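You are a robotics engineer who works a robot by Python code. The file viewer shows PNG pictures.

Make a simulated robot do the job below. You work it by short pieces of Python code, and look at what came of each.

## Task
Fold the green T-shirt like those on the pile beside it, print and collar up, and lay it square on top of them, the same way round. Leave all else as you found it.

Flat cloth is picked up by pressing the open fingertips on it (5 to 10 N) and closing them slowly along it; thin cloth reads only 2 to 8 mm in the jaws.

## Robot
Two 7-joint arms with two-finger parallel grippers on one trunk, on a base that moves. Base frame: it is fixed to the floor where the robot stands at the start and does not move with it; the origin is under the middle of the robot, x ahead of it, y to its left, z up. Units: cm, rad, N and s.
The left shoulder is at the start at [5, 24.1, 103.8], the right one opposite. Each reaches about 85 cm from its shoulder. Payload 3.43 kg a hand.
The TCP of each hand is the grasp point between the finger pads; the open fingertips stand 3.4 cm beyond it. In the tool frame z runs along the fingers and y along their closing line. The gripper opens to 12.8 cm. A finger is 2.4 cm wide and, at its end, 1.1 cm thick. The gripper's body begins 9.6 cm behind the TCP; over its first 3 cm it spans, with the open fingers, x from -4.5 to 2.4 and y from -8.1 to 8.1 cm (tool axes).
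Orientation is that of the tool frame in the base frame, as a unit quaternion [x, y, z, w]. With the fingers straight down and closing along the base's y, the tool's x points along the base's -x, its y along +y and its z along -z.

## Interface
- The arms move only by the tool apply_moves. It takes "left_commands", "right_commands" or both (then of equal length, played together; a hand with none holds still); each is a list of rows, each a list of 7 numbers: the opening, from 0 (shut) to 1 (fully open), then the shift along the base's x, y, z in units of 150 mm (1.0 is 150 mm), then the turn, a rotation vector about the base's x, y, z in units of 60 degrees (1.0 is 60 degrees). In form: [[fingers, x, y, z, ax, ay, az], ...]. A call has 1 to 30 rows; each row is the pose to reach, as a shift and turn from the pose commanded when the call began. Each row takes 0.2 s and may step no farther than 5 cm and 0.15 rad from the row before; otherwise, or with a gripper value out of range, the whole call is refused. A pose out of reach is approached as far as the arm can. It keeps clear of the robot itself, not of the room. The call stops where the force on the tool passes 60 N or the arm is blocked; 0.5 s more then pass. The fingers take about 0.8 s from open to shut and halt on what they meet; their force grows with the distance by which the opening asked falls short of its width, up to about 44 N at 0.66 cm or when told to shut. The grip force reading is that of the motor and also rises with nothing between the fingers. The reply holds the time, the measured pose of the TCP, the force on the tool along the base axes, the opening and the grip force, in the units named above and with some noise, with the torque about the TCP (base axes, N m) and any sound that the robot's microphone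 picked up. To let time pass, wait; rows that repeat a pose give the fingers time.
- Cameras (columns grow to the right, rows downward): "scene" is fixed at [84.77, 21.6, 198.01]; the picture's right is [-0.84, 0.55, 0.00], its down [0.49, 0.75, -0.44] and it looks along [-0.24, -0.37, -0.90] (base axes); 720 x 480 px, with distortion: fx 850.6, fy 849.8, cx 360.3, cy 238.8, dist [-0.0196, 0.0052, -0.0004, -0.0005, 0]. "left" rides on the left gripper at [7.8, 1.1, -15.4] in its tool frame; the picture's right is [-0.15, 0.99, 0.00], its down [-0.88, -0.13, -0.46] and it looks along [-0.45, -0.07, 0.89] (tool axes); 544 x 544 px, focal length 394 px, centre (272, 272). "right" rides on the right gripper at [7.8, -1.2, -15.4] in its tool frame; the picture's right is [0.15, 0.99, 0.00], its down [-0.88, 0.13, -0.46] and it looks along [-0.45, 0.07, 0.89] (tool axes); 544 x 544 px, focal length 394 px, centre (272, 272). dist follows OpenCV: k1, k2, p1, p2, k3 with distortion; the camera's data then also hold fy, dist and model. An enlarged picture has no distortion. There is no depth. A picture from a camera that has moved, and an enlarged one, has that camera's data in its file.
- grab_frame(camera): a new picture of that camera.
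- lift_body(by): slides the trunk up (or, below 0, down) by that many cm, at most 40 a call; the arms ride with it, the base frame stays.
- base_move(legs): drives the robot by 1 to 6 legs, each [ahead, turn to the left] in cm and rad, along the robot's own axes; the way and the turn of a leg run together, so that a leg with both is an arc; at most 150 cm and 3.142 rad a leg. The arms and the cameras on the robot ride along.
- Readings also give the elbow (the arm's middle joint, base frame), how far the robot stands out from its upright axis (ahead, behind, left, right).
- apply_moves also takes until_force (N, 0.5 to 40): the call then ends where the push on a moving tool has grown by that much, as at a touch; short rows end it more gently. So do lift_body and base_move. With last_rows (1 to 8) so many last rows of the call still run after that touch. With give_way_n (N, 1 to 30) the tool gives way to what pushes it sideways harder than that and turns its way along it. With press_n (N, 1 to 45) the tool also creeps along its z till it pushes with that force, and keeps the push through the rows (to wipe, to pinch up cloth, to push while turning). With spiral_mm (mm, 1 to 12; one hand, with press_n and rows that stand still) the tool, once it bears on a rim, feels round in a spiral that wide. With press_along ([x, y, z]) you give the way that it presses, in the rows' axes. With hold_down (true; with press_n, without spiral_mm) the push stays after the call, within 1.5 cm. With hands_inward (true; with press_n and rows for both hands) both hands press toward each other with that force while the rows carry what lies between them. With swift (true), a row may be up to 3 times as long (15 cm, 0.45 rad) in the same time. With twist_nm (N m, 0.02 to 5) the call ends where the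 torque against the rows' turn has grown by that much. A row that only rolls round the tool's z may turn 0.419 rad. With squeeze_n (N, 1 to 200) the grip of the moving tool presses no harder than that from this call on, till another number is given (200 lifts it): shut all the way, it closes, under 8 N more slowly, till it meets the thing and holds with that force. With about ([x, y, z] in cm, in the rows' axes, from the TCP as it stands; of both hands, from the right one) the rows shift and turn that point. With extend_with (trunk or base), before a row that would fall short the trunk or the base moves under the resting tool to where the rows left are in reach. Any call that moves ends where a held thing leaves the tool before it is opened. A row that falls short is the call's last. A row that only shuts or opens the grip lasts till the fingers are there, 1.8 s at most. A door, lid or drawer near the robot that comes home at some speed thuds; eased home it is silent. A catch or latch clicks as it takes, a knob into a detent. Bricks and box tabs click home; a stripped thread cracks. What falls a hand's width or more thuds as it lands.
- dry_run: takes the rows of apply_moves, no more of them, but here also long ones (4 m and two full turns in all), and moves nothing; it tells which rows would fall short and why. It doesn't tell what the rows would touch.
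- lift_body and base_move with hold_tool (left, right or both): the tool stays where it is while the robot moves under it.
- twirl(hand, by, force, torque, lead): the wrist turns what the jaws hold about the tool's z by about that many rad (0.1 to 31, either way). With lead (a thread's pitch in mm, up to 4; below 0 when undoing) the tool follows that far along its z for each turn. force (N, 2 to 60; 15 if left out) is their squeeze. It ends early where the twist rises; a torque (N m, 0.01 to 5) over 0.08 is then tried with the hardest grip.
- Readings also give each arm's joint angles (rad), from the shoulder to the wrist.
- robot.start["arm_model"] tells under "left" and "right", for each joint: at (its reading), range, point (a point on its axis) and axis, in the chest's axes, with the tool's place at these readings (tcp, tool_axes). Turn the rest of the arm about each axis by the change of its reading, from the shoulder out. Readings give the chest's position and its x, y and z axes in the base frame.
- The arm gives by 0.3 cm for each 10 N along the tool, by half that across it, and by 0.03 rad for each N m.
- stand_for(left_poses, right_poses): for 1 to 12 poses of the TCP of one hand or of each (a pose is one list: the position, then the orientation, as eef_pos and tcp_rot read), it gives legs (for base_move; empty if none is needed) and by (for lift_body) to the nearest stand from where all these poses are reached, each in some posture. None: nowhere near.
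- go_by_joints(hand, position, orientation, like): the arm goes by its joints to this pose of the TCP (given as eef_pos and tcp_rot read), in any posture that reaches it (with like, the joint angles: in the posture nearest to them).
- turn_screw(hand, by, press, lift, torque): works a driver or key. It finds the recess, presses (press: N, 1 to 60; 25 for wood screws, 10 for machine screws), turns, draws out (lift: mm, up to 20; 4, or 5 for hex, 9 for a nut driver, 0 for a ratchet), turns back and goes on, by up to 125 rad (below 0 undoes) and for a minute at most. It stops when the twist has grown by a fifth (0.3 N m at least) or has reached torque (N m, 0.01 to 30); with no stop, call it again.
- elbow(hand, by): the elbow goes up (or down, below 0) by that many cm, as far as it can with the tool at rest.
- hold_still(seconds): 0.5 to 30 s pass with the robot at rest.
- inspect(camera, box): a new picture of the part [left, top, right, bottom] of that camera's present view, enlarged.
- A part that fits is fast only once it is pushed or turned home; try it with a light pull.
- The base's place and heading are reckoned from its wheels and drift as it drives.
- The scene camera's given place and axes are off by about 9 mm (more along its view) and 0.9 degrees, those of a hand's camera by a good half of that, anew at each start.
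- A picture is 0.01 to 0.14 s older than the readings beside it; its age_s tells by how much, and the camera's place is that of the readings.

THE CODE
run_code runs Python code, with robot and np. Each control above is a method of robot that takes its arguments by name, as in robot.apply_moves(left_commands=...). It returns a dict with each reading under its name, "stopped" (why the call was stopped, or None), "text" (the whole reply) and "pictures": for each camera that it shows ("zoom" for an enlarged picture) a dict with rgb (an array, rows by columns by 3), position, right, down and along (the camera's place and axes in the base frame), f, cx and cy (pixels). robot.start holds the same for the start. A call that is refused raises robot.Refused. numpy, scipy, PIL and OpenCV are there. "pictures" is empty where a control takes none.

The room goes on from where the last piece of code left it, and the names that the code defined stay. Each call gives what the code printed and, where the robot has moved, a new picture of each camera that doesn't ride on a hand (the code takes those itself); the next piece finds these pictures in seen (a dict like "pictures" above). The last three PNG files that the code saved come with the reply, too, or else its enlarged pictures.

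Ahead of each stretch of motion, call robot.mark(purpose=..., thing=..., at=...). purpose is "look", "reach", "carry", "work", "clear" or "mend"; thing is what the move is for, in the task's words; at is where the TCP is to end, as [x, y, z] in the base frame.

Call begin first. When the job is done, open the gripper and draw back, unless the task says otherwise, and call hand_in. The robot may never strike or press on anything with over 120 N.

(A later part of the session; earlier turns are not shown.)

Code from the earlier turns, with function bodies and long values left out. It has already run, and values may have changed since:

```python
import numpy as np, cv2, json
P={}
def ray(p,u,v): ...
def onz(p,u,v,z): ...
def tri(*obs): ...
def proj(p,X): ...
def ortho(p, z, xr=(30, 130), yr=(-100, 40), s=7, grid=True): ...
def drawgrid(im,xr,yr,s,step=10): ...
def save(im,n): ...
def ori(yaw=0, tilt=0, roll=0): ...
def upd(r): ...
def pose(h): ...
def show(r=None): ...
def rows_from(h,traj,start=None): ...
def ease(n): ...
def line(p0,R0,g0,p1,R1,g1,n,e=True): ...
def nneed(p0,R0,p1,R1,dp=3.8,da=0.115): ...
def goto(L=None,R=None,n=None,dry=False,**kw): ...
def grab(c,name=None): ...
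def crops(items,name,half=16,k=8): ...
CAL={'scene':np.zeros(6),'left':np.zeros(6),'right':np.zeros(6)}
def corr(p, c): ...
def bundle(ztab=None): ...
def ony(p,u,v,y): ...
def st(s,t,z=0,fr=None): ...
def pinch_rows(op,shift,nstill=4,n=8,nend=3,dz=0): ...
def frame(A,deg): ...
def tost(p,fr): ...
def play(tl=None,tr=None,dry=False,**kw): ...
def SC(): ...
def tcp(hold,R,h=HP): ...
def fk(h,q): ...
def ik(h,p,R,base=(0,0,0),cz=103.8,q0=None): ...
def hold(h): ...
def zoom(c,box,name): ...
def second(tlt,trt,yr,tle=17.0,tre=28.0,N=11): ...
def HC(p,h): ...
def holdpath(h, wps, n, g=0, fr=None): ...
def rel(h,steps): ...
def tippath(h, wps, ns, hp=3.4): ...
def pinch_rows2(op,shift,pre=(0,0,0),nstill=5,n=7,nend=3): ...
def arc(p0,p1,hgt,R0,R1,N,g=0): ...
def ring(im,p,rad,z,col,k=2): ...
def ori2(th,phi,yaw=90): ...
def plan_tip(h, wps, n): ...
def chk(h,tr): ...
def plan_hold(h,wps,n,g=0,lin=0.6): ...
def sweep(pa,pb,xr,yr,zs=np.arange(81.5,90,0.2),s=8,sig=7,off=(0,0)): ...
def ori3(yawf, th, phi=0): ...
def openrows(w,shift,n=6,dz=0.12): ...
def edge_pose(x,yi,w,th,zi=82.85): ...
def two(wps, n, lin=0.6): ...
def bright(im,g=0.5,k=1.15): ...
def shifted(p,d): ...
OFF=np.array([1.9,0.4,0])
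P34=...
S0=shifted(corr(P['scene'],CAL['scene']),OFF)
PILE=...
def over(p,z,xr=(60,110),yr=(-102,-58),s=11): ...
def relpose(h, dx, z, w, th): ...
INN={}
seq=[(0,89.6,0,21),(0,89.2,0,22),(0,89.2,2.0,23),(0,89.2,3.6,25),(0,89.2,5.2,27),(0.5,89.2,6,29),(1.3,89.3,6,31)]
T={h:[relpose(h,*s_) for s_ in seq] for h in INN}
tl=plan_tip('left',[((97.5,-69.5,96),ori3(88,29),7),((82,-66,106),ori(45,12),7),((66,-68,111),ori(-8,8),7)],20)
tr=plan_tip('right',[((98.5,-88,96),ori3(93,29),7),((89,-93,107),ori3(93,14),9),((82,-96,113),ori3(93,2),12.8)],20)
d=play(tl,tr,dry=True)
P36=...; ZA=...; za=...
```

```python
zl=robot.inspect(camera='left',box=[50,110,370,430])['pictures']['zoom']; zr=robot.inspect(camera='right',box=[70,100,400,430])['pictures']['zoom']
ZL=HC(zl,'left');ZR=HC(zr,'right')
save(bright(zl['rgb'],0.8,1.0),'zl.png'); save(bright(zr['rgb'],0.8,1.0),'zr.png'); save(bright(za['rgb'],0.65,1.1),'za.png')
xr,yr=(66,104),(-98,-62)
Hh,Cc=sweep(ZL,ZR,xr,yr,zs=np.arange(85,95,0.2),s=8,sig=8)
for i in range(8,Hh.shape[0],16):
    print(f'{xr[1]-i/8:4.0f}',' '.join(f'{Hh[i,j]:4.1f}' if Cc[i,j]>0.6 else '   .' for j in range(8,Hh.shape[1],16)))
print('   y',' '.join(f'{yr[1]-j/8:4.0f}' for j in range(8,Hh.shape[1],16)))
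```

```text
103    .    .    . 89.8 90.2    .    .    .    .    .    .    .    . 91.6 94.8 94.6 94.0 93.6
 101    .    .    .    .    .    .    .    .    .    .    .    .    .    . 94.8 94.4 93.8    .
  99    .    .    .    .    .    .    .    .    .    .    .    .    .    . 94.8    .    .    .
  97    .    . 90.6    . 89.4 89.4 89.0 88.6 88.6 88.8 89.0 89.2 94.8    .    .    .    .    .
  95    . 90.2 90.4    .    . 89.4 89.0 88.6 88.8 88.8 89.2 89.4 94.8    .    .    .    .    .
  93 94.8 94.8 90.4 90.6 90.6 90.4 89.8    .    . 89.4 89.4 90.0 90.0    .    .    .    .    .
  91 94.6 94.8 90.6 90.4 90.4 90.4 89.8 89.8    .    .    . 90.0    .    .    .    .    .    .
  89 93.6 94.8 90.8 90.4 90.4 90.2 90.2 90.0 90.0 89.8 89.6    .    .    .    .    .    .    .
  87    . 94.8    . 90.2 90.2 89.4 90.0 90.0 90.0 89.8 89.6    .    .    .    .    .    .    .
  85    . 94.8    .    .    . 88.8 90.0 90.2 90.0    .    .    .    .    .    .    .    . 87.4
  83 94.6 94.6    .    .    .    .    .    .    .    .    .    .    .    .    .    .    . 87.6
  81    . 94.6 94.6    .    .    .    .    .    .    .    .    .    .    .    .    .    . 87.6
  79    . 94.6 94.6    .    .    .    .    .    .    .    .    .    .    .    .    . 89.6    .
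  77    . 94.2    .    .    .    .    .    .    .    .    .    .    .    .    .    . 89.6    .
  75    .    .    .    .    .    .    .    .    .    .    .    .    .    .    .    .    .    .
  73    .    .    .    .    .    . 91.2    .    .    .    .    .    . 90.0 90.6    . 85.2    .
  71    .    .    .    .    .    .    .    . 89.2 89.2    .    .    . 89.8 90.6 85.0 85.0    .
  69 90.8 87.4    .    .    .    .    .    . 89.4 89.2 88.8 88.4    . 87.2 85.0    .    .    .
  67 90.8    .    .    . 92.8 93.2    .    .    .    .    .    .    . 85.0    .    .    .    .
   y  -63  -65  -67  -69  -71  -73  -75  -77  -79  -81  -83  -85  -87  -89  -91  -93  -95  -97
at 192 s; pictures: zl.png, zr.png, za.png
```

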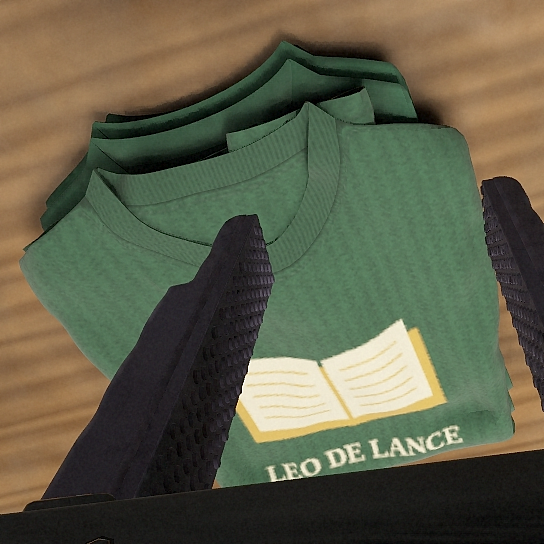

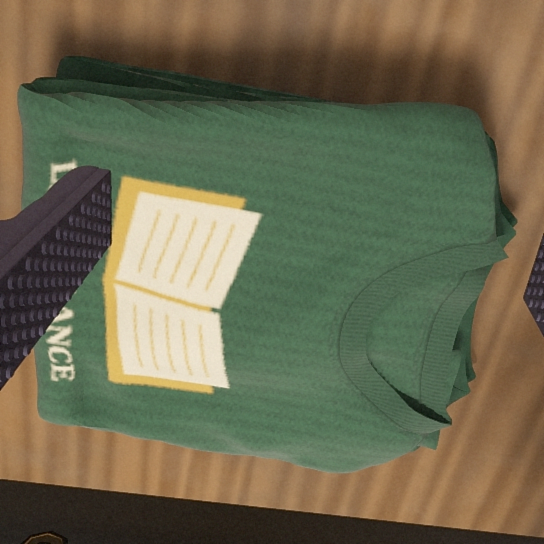

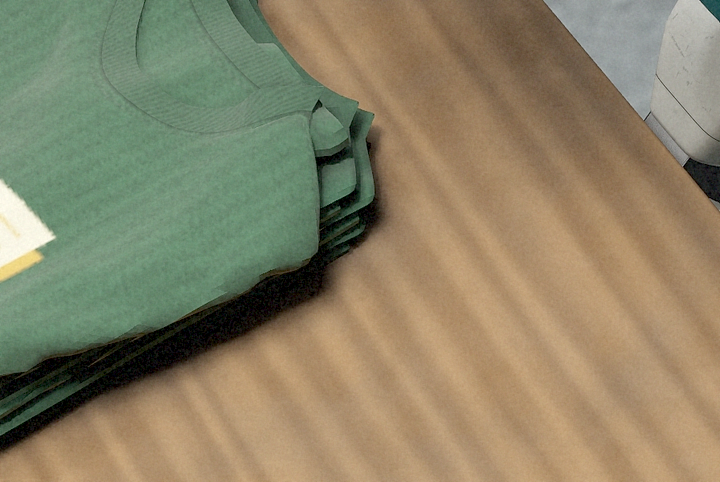

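```python
Rp=ori(93,0)
tl=plan_tip('left',[((76,-61.5,97),ori(70,2),6),((78.3,-60.9,90.5),Rp,6),((78.3,-61.3,87.3),Rp,6,2.0)],17)
print(chk('left',tl)); d=play(tl,None,dry=True)
if 'every row' in d['text'] and chk('left',tl)[1]<0.149:
    robot.mark(purpose='reach',thing='left shoulder edge of the folded green T-shirt',at=list(map(float,tl[-1][0])))
    play(tl,None)
    P37={c:grab(c,c+'37.png') for c in ('left','right')}
    save(over(HC(P37['left'],'left'),88,xr=(64,94),yr=(-76,-54),s=20),'o.png')
```

```text
(np.float64(2.16), 0.128)
every row is in reach
t 196.0 stopped None base [28.91, -76.52, 0.034] chest [28.9, -76.7, 103.71] out [60.0, 28.0, 43.0, 37.0]
left [78.41, -61.3, 90.64] z [ 0.  0. -1.] F [0.9, 1.0, -0.4] w 5.94 g 0.1 q [2.155, 0.426, -2.098, 1.501, -1.021, 1.381, -0.67] el [57.3, -40.3, 118.8]
right [82.0, -96.06, 116.36] z [ 0.04  0.   -1.  ] F [-2.4, 2.2, 1.3] w 12.8 g 0.0 q [2.374, 0.248, -2.021, 0.667, 2.215, -2.011, -1.197] el [56.7, -105.7, 125.1]
at 196 s; pictures: scene, left37.png, right37.png, o.png
```

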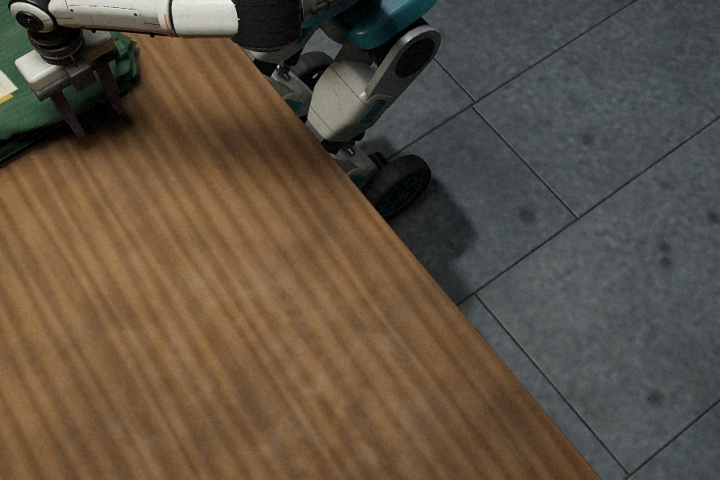

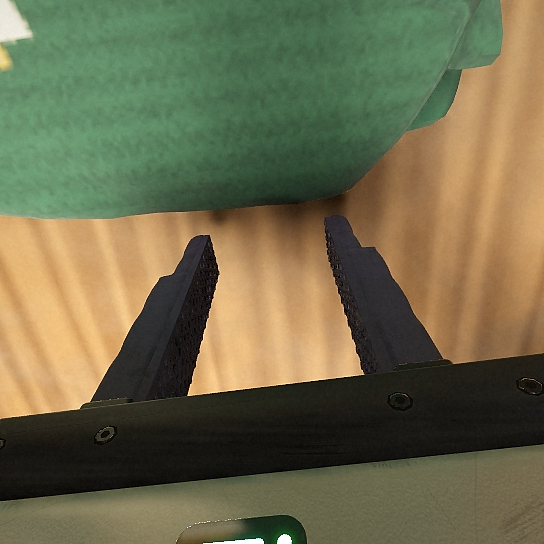

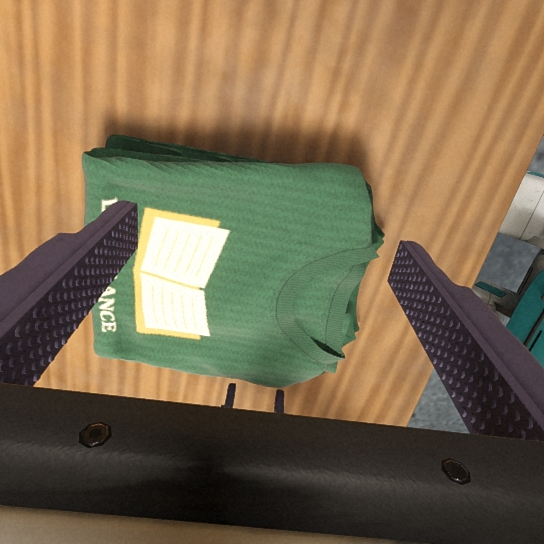

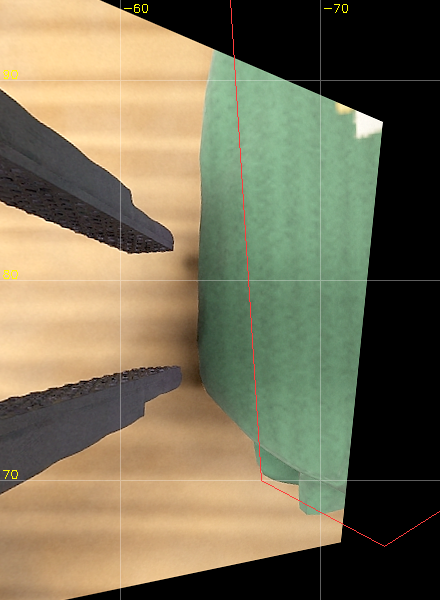

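```python
tl=tippath('left',[((79.4,-62.8,87.3),Rp,5.94),((79.6,-65.4,86.9),Rp,5.94)],[2,5])
robot.mark(purpose='work',thing='left shoulder edge of the folded green T-shirt: square it with the pile',at=list(map(float,tl[-1][0])))
play(tl,None,until_force=7)
P38={c:grab(c,c+'38.png') for c in ('left','right')}
za=robot.inspect(camera='scene',box=[0,0,240,180])['pictures']['zoom']; save(bright(za['rgb'],0.65,1.1),'za.png')
```

```text
t 198.2 stopped None base [28.9, -76.51, 0.034] chest [28.86, -76.68, 103.74] out [60.0, 28.0, 39.0, 37.0]
left [79.59, -65.27, 90.41] z [-0. -0. -1.] F [-1.4, 4.5, 2.5] w 5.94 g 0.1 q [2.121, 0.304, -2.086, 1.389, -0.984, 1.379, -0.667] el [59.0, -43.9, 118.6]
right [81.96, -96.02, 116.38] z [ 0.04  0.   -1.  ] F [-2.4, 2.1, 1.4] w 12.8 g 0.0 q [2.374, 0.248, -2.021, 0.668, 2.215, -2.009, -1.196] el [56.7, -105.7, 125.1]
at 199 s; pictures: scene, left38.png, right38.png, za.png
```

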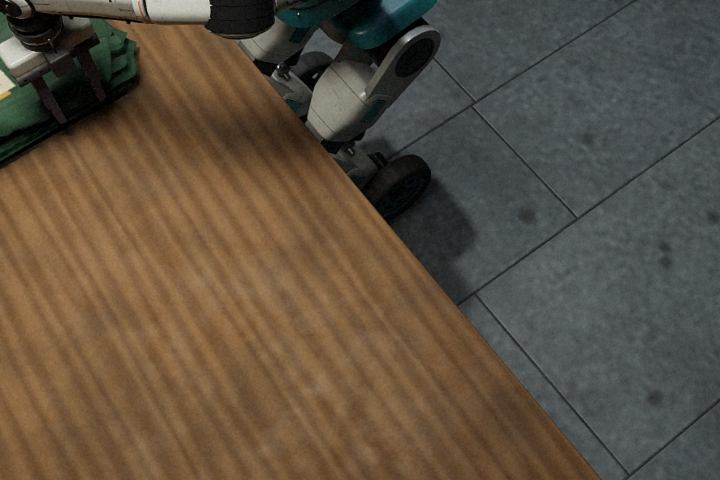

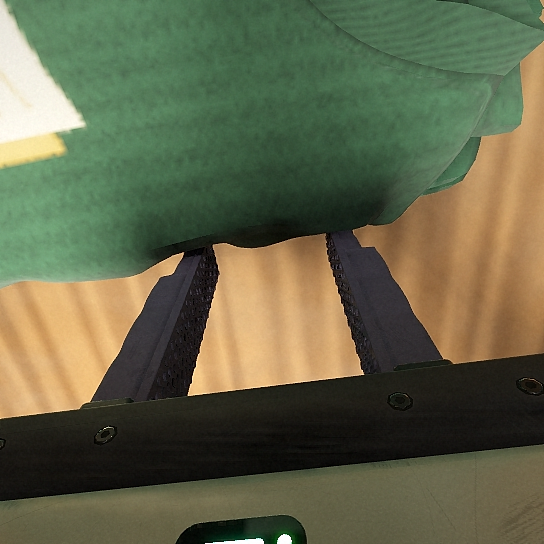

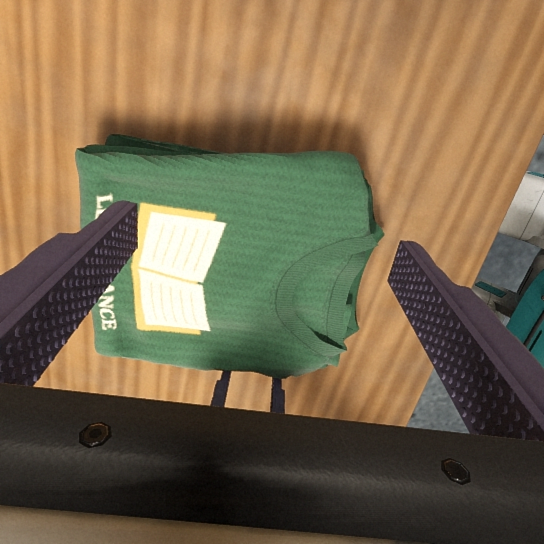

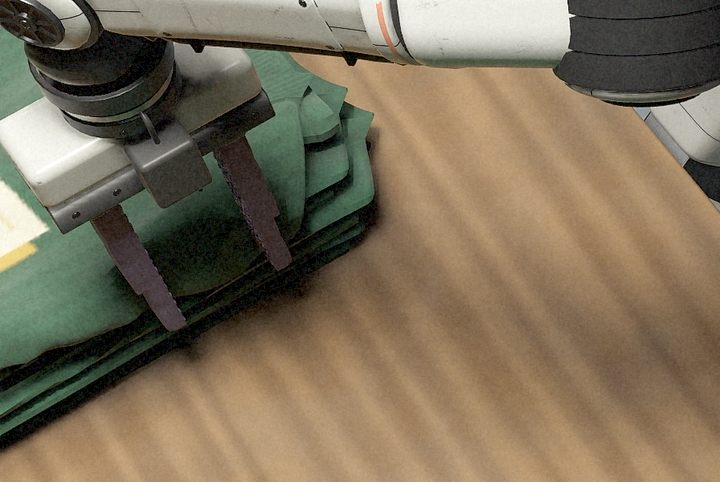

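```python
ZA=shifted(corr(za,CAL['scene']),OFF)
print(onz(ZA,358,101,85.9),onz(ZA,347,88,85.9),onz(ZA,356,193,86.2),onz(ZA,348,176,86.2))
tl=tippath('left',[((79.5,-62.8,87.2),Rp,5.94),((79.3,-61.6,89),Rp,5.94)],[3,2])
robot.mark(purpose='clear',thing='left shoulder edge of the folded green T-shirt',at=list(map(float,tl[-1][0])))
play(tl,None)
P39={c:grab(c,c+'39.png') for c in ('left','right')}
za=robot.inspect(camera='scene',box=[0,0,240,180])['pictures']['zoom']; ZA=shifted(corr(za,CAL['scene']),OFF)
save(np.vstack([np.hstack([over(S0,86.3),over(ZA,86.3)]),np.hstack([over(HC(P36['right'],'right'),89.5),over(HC(P39['right'],'right'),89.5)])]),'o.png')
```

```text
[ 66.82042808 -73.64894194  85.9       ] [ 66.91908305 -74.93969456  85.9       ] [ 70.21005865 -67.20526292  86.2       ] [ 70.0269853  -68.61228387  86.2       ]
t 200.1 stopped None base [28.91, -76.52, 0.034] chest [28.89, -76.69, 103.73] out [60.0, 28.0, 42.0, 37.0]
left [79.28, -61.69, 92.37] z [ 0.   -0.01 -1.  ] F [-0.3, 0.6, -0.4] w 5.94 g 0.0 q [2.161, 0.401, -2.082, 1.429, -0.991, 1.422, -0.712] el [57.5, -41.1, 119.2]
right [81.98, -96.05, 116.36] z [ 0.04  0.   -1.  ] F [-2.4, 2.4, 1.1] w 12.8 g 0.1 q [2.374, 0.248, -2.021, 0.668, 2.215, -2.009, -1.197] el [56.7, -105.7, 125.1]
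at 200 s; pictures: scene, left39.png, right39.png, o.png
```

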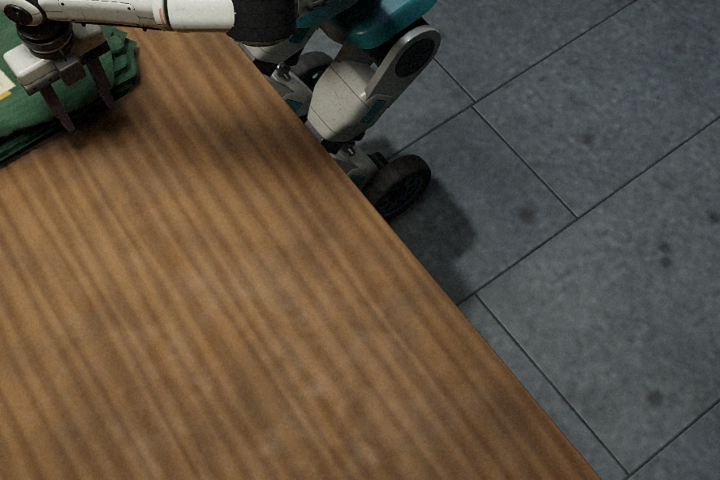

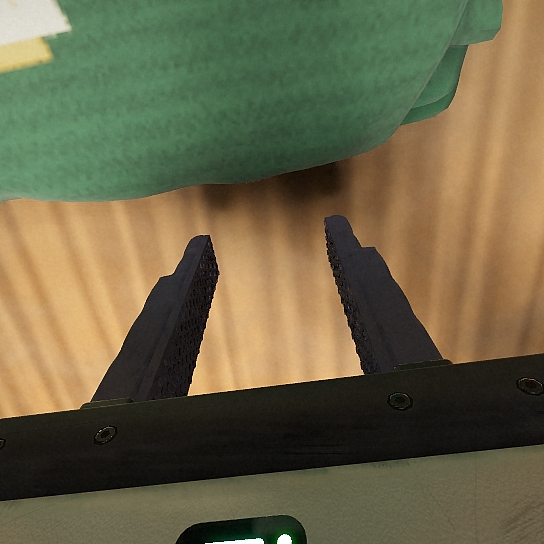

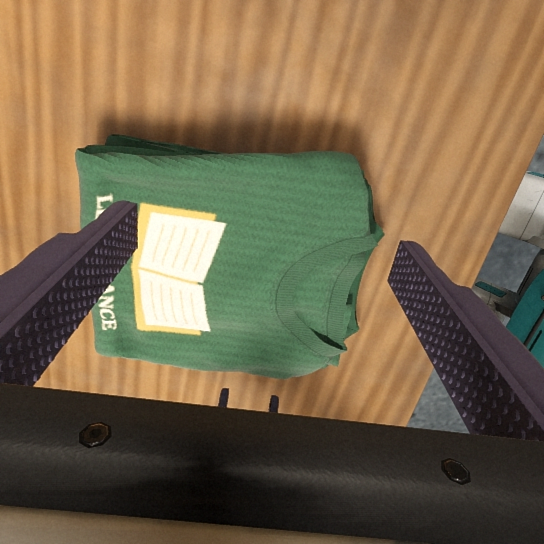

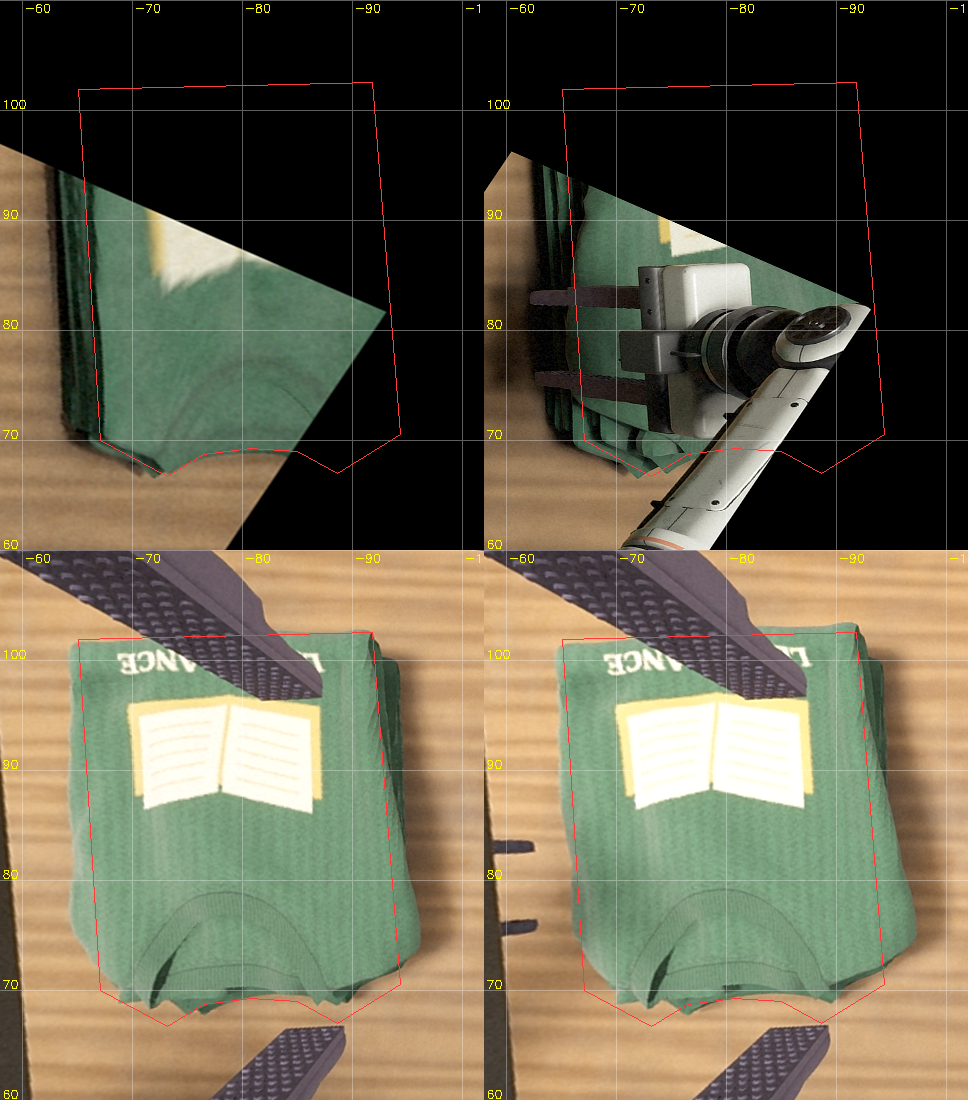

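```python
Rq=ori(94,0)
tl=plan_tip('left',[((76,-61,98),ori(70,2),8),((66,-66,110),ori(-8,8),12.8)],17)
tr=plan_tip('right',[((78,-100.3,98),Rq,6),((77.2,-100.4,91),Rq,6),((77.2,-100,86.7),Rq,6,2.0)],17)
print(chk('left',tl),chk('right',tr)); d=play(tl,tr,dry=True)
if 'every row' in d['text'] and chk('left',tl)[1]<0.149:
    robot.mark(purpose='mend',thing='top shirt of the pile and right edge of the green T-shirt',at=[77.2,-95.8,90.1])
    play(tl,tr)
    P40={c:grab(c,c+'40.png') for c in ('left','right')}
    save(np.hstack([over(HC(P40['right'],'right'),89.5,xr=(62,94),yr=(-106,-84),s=18),over(HC(P40['right'],'right'),86.3,xr=(62,94),yr=(-106,-84),s=18)]),'o.png')
```

```text
(np.float64(2.5), 0.114) (np.float64(2.24), 0.006)
every row is in reach
t 203.9 stopped None base [28.9, -76.52, 0.034] chest [28.89, -76.69, 103.68] out [54.0, 28.0, 42.0, 51.0]
left [65.52, -65.97, 113.32] z [ 0.14 -0.02 -0.99] F [1.7, 1.5, -0.1] w 12.55 g 0.0 q [2.421, 0.459, -1.56, 1.576, -0.908, 1.845, -2.091] el [51.5, -39.8, 125.2]
right [77.21, -99.97, 90.08] z [-0.01 -0.   -1.  ] F [-1.0, 1.3, 2.9] w 6.05 g 0.0 q [2.225, 0.745, -2.168, 1.676, 2.026, -1.426, -0.848] el [55.0, -119.7, 117.3]
at 204 s; pictures: scene, left40.png, right40.png, o.png
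```

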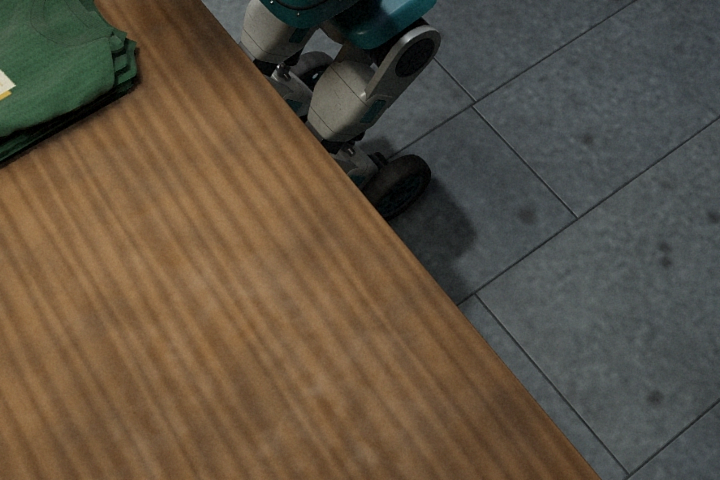

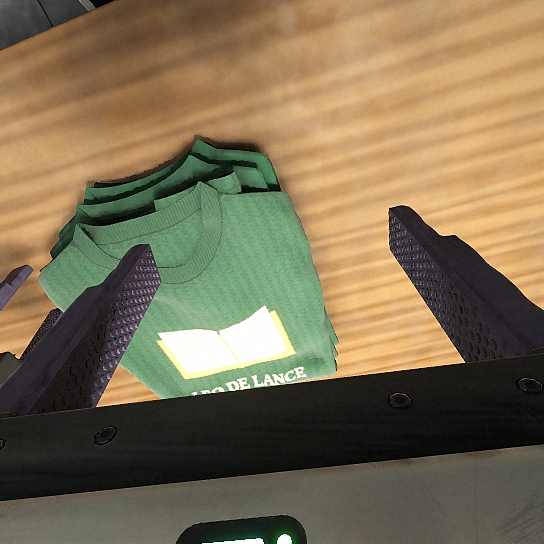

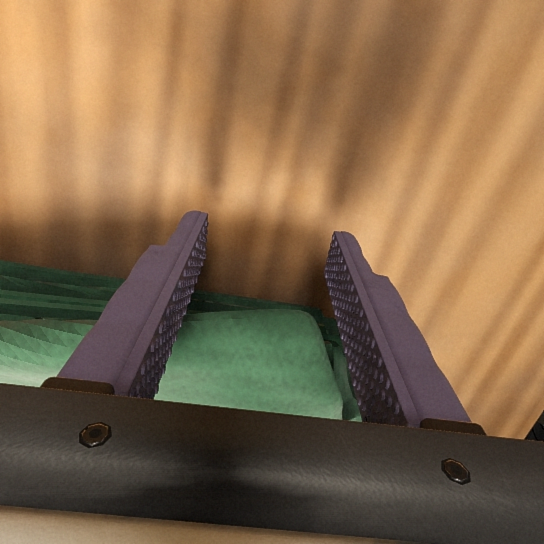

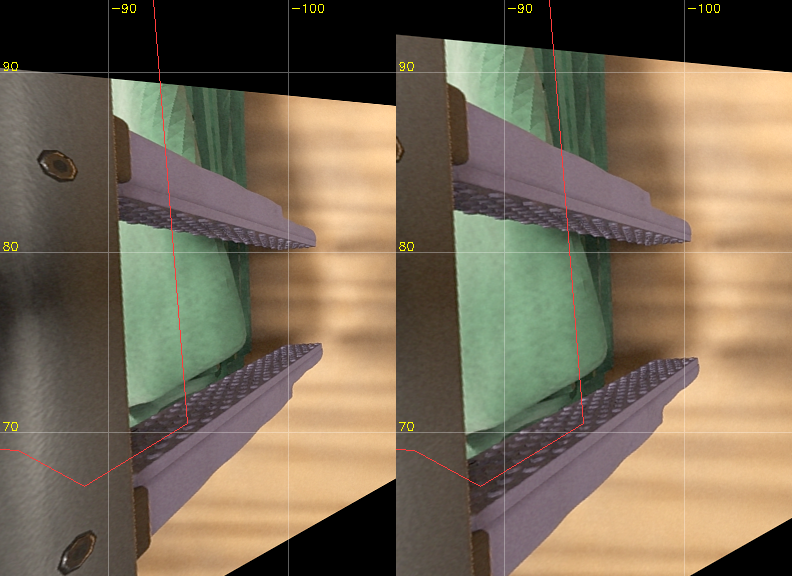

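```python
tr=tippath('right',[((78.2,-98.6,86.8),Rq,6.05),((78.2,-95.7,86.6),Rq,6.05)],[2,6])
play(None,tr,until_force=8)
P41={c:grab(c,c+'41.png') for c in ('left','right')}
za=robot.inspect(camera='scene',box=[0,0,240,180])['pictures']['zoom']; im=bright(za['rgb'],0.65,1.1).copy()
for uv in ((358,101),(356,193),(374,113)): cv2.circle(im,uv,3,(255,0,0),1)
save(im,'za.png')
```

```text
t 206.3 stopped None base [28.91, -76.52, 0.034] chest [28.89, -76.71, 103.75] out [55.0, 28.0, 42.0, 48.0]
left [65.52, -65.99, 113.33] z [ 0.14 -0.02 -0.99] F [1.1, 1.3, 0.0] w 12.55 g 0.0 q [2.419, 0.461, -1.562, 1.578, -0.908, 1.843, -2.089] el [51.5, -39.8, 125.3]
right [78.18, -95.71, 90.01] z [-0.  0. -1.] F [-1.3, -0.2, 1.2] w 6.05 g 0.1 q [2.189, 0.63, -2.14, 1.625, 2.059, -1.395, -0.801] el [57.1, -116.7, 118.0]
at 206 s; pictures: scene, left41.png, right41.png, za.png
```

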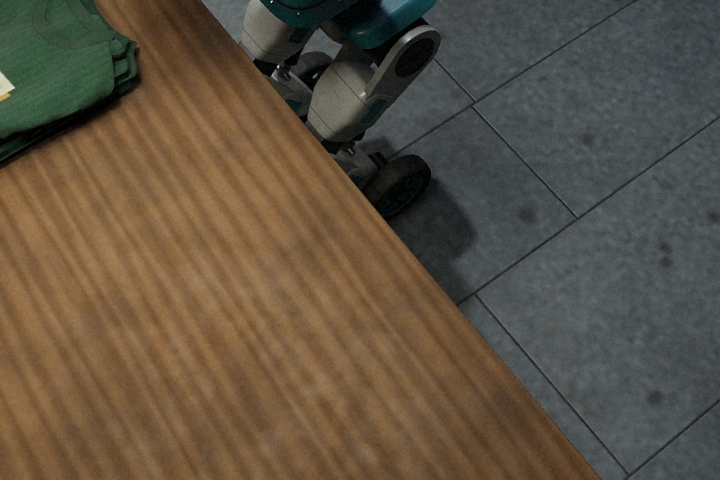

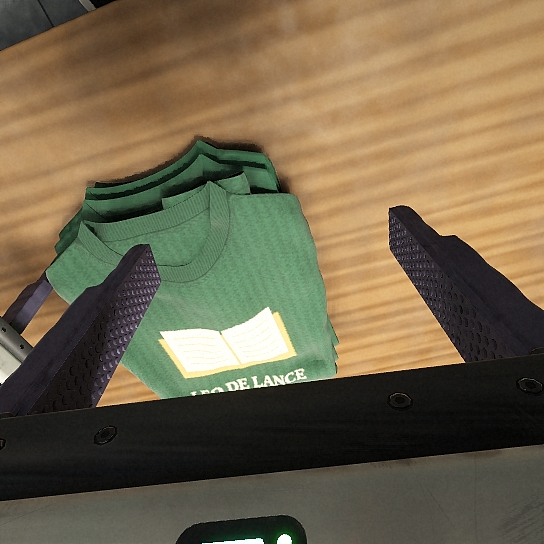

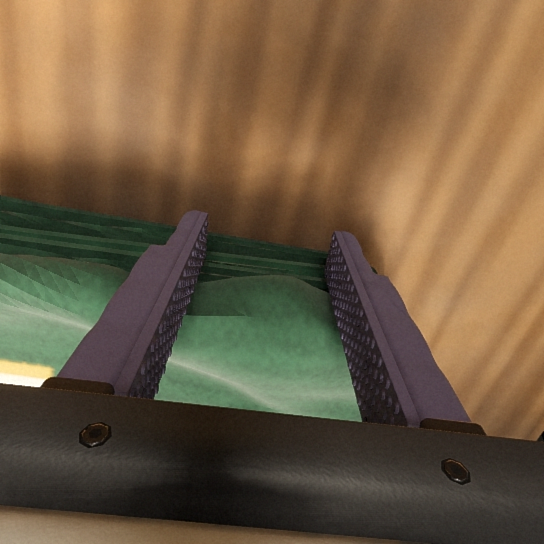

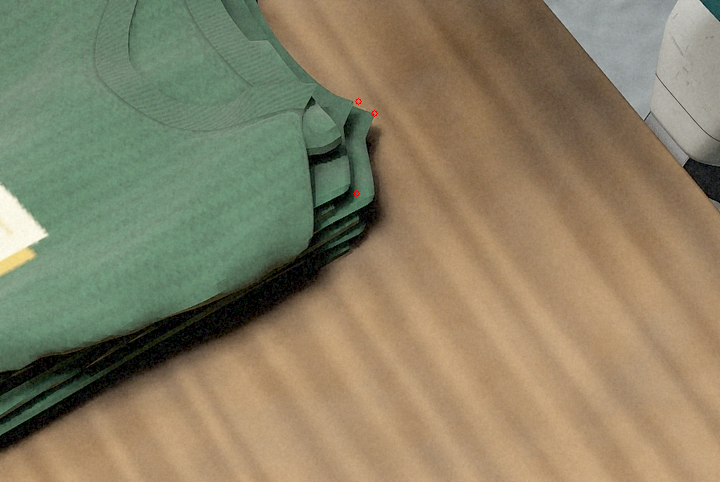

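```python
tr=plan_tip('right',[((78.2,-98.6,87.0),Rq,6.05,2.0),((78.5,-100.5,93),Rq,7),((81,-97,112),ori3(93,3),12.8)],13)
print(chk('right',tr)); d=play(None,tr,dry=True)
robot.mark(purpose='clear',thing='folded green T-shirt on the pile',at=list(map(float,tr[-1][0])))
play(None,tr)
P42={c:grab(c,c+'42.png') for c in ('left','right')}
za=robot.inspect(camera='scene',box=[0,0,240,180])['pictures']['zoom']; ZA=shifted(corr(za,CAL['scene']),OFF)
save(np.vstack([np.hstack([over(HC(P36['left'],'left'),89.5),over(HC(P42['left'],'left'),89.5)]),np.hstack([over(HC(P36['right'],'right'),89.5),over(HC(P42['right'],'right'),89.5)])]),'o.png')
```

```text
(np.float64(3.13), 0.008)
every row is in reach
t 209.4 stopped None base [28.91, -76.52, 0.034] chest [28.88, -76.72, 103.71] out [59.0, 28.0, 42.0, 40.0]
left [65.52, -66.0, 113.33] z [ 0.14 -0.02 -0.99] F [0.9, 0.8, -0.5] w 12.55 g 0.1 q [2.421, 0.459, -1.562, 1.576, -0.908, 1.843, -2.091] el [51.5, -39.8, 125.2]
right [80.79, -97.02, 115.37] z [ 0.05  0.   -1.  ] F [-2.3, 0.8, -0.8] w 12.8 g 0.1 q [2.414, 0.347, -2.018, 0.855, 2.222, -1.953, -1.122] el [55.5, -108.8, 125.3]
at 209 s; pictures: scene, left42.png, right42.png, o.png
```

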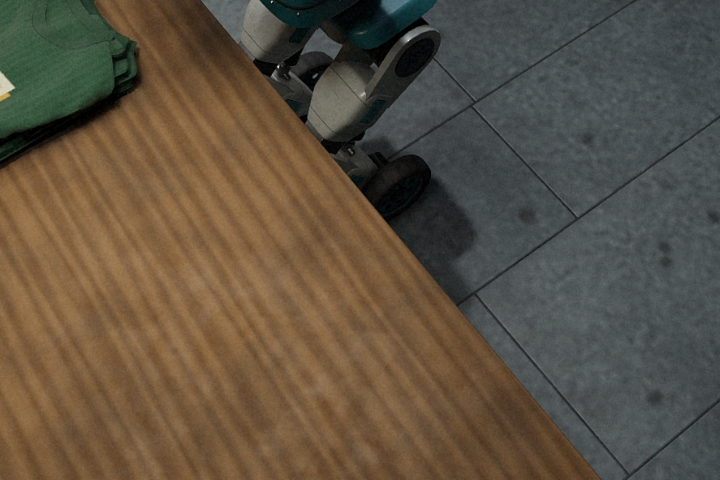

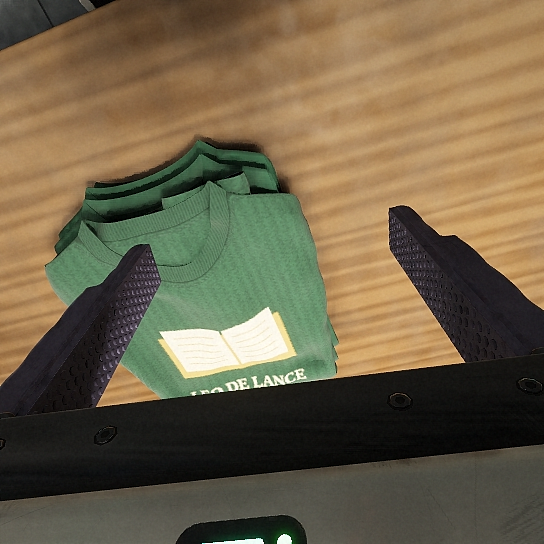

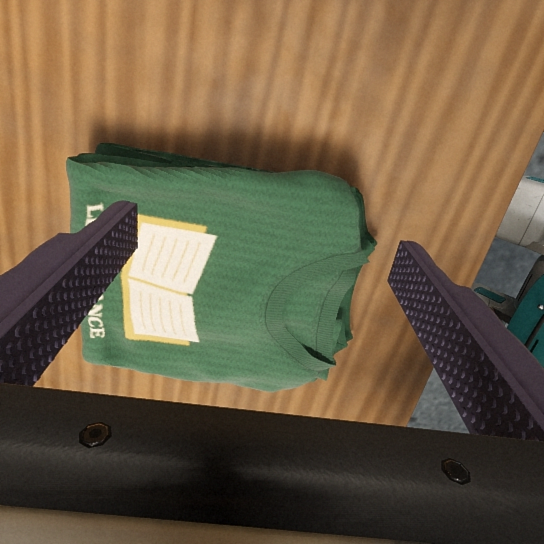

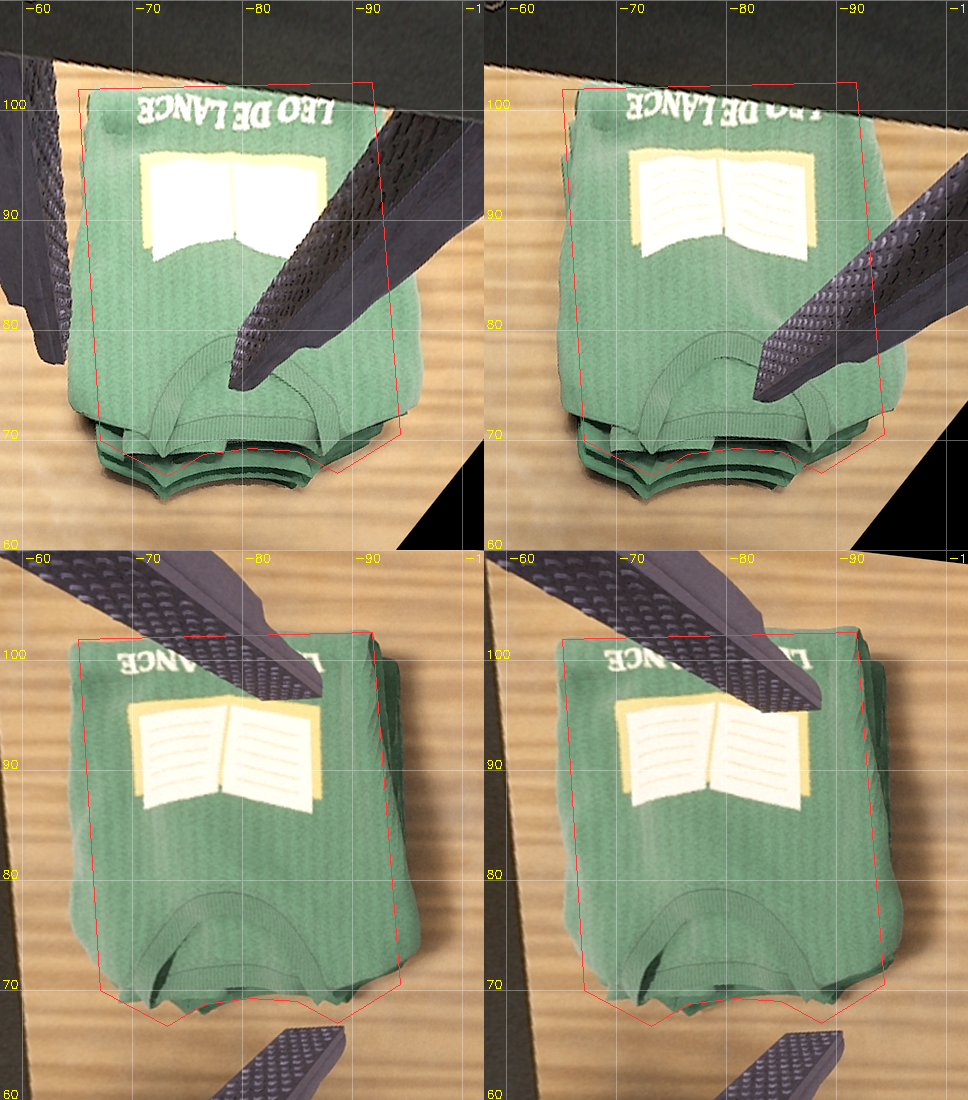

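```python
zl=robot.inspect(camera='left',box=[30,110,350,430])['pictures']['zoom']; zr=robot.inspect(camera='right',box=[55,105,385,435])['pictures']['zoom']
ZL=HC(zl,'left');ZR=HC(zr,'right')
save(bright(zl['rgb'],0.8,1.0),'zl.png'); save(bright(zr['rgb'],0.8,1.0),'zr.png'); save(bright(za['rgb'],0.65,1.1),'za.png')
xr,yr=(66,104),(-98,-62)
Hh,Cc=sweep(ZL,ZR,xr,yr,zs=np.arange(86,94,0.2),s=8,sig=8)
for i in range(8,Hh.shape[0],16):
    print(f'{xr[1]-i/8:4.0f}',' '.join(f'{Hh[i,j]:4.1f}' if Cc[i,j]>0.5 else '   .' for j in range(8,Hh.shape[1],16)))
print('   y',' '.join(f'{yr[1]-j/8:4.0f}' for j in range(8,Hh.shape[1],16)))
```

```text
103    .    .    . 89.0 93.6 93.0 92.8 92.4 92.6 91.8 91.4 91.4 91.8 93.8 93.4 93.0 92.4 92.0
 101    .    .    .    .    . 90.6 91.0    .    .    .    . 88.4    . 93.8 93.4 92.8 92.2    .
  99    .    .    .    .    .    . 90.8    .    .    .    .    .    .    .    . 86.8    .    .
  97    . 90.2 90.4    . 89.8 89.4 89.2 88.8 88.8 89.2 93.8    .    .    .    .    .    . 87.2
  95 93.8 93.8    . 90.6 90.6 89.6 89.2 88.8 88.8 89.4 90.6 90.8 90.4 90.0    . 89.0 89.0 87.4
  93 93.2 93.2 89.8 90.6 90.6 90.4 90.0 90.0 90.0 89.8 90.6 90.8 90.0 90.0    . 89.0    . 87.2
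  91 92.6 92.6 90.0 90.4 90.4 90.4 89.8 90.0 90.4 90.0    . 90.0 90.0 90.0    .    .    .    .
  89 92.0 92.2 90.2 90.4 90.4 90.2 90.2 90.2 90.2 90.0 89.6 89.8 90.0 90.0    .    .    .    .
  87 91.4 89.8 89.8 90.2 90.2 90.2 90.0 90.2 90.2 89.8 89.6 89.6 90.0 90.0    .    .    .    .
  85 89.4    . 88.2    . 90.2 88.8 89.8 90.2 90.0 89.8 89.6 89.6 89.8    .    .    .    .    .
  83 88.8 88.6 88.2    .    .    .    .    .    .    .    .    .    .    .    .    .    .    .
  81 88.8 88.6 86.8    .    .    .    .    .    .    .    .    .    .    .    .    .    .    .
  79    . 88.8    .    .    .    .    .    .    .    .    .    .    .    .    .    .    .    .
  77    . 88.8 89.0    .    .    .    .    .    . 90.2    .    .    .    .    .    .    .    .
  75    .    .    .    .    .    . 91.0    .    .    .    .    .    .    .    .    .    .    .
  73 89.6 93.6    .    .    . 91.4    .    . 89.4 89.4    .    .    . 90.0 89.8 86.0 86.0    .
  71 86.6 87.4    .    .    .    .    . 89.4 89.4 89.4 89.4 88.6    . 89.8 90.2 86.0 86.0    .
  69 87.4 87.2    .    .    .    .    .    . 89.6 89.6 89.4 88.8    . 87.0 86.0    .    .    .
  67 87.8    .    .    . 93.4 93.6 93.8    .    .    .    .    .    .    .    .    . 92.8 88.6
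   y  -63  -65  -67  -69  -71  -73  -75  -77  -79  -81  -83  -85  -87  -89  -91  -93  -95  -97
at 209 s; pictures: zl.png, zr.png, za.png
```

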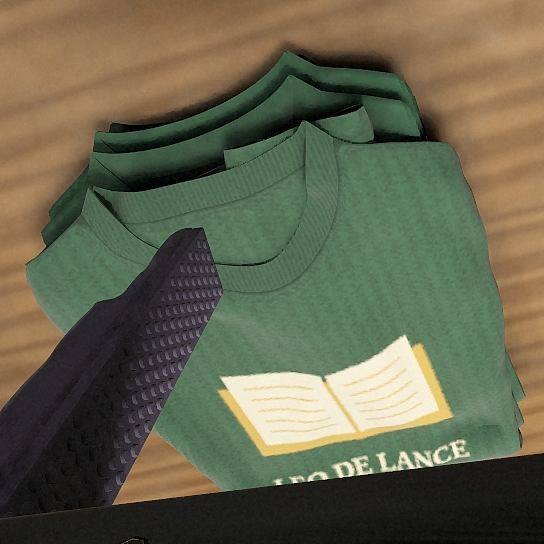

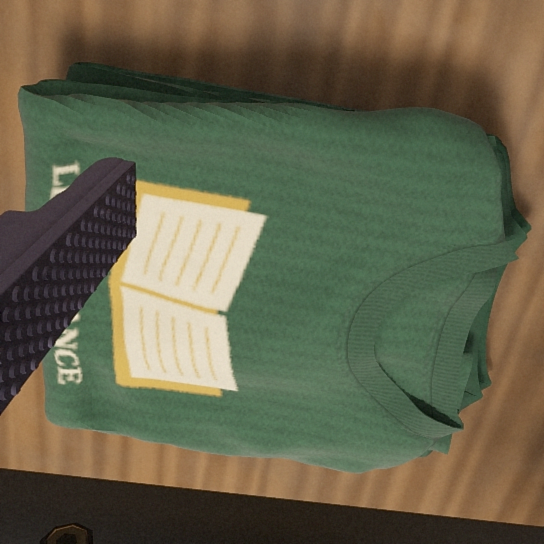

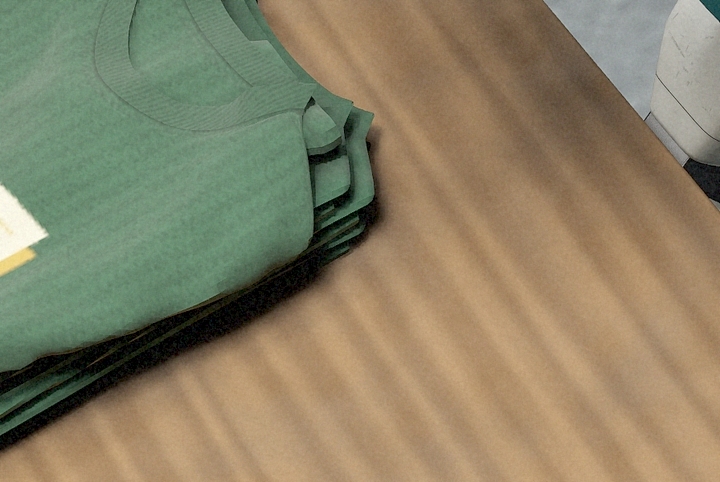

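Request:
hand_in()

```text
Handed in.
```

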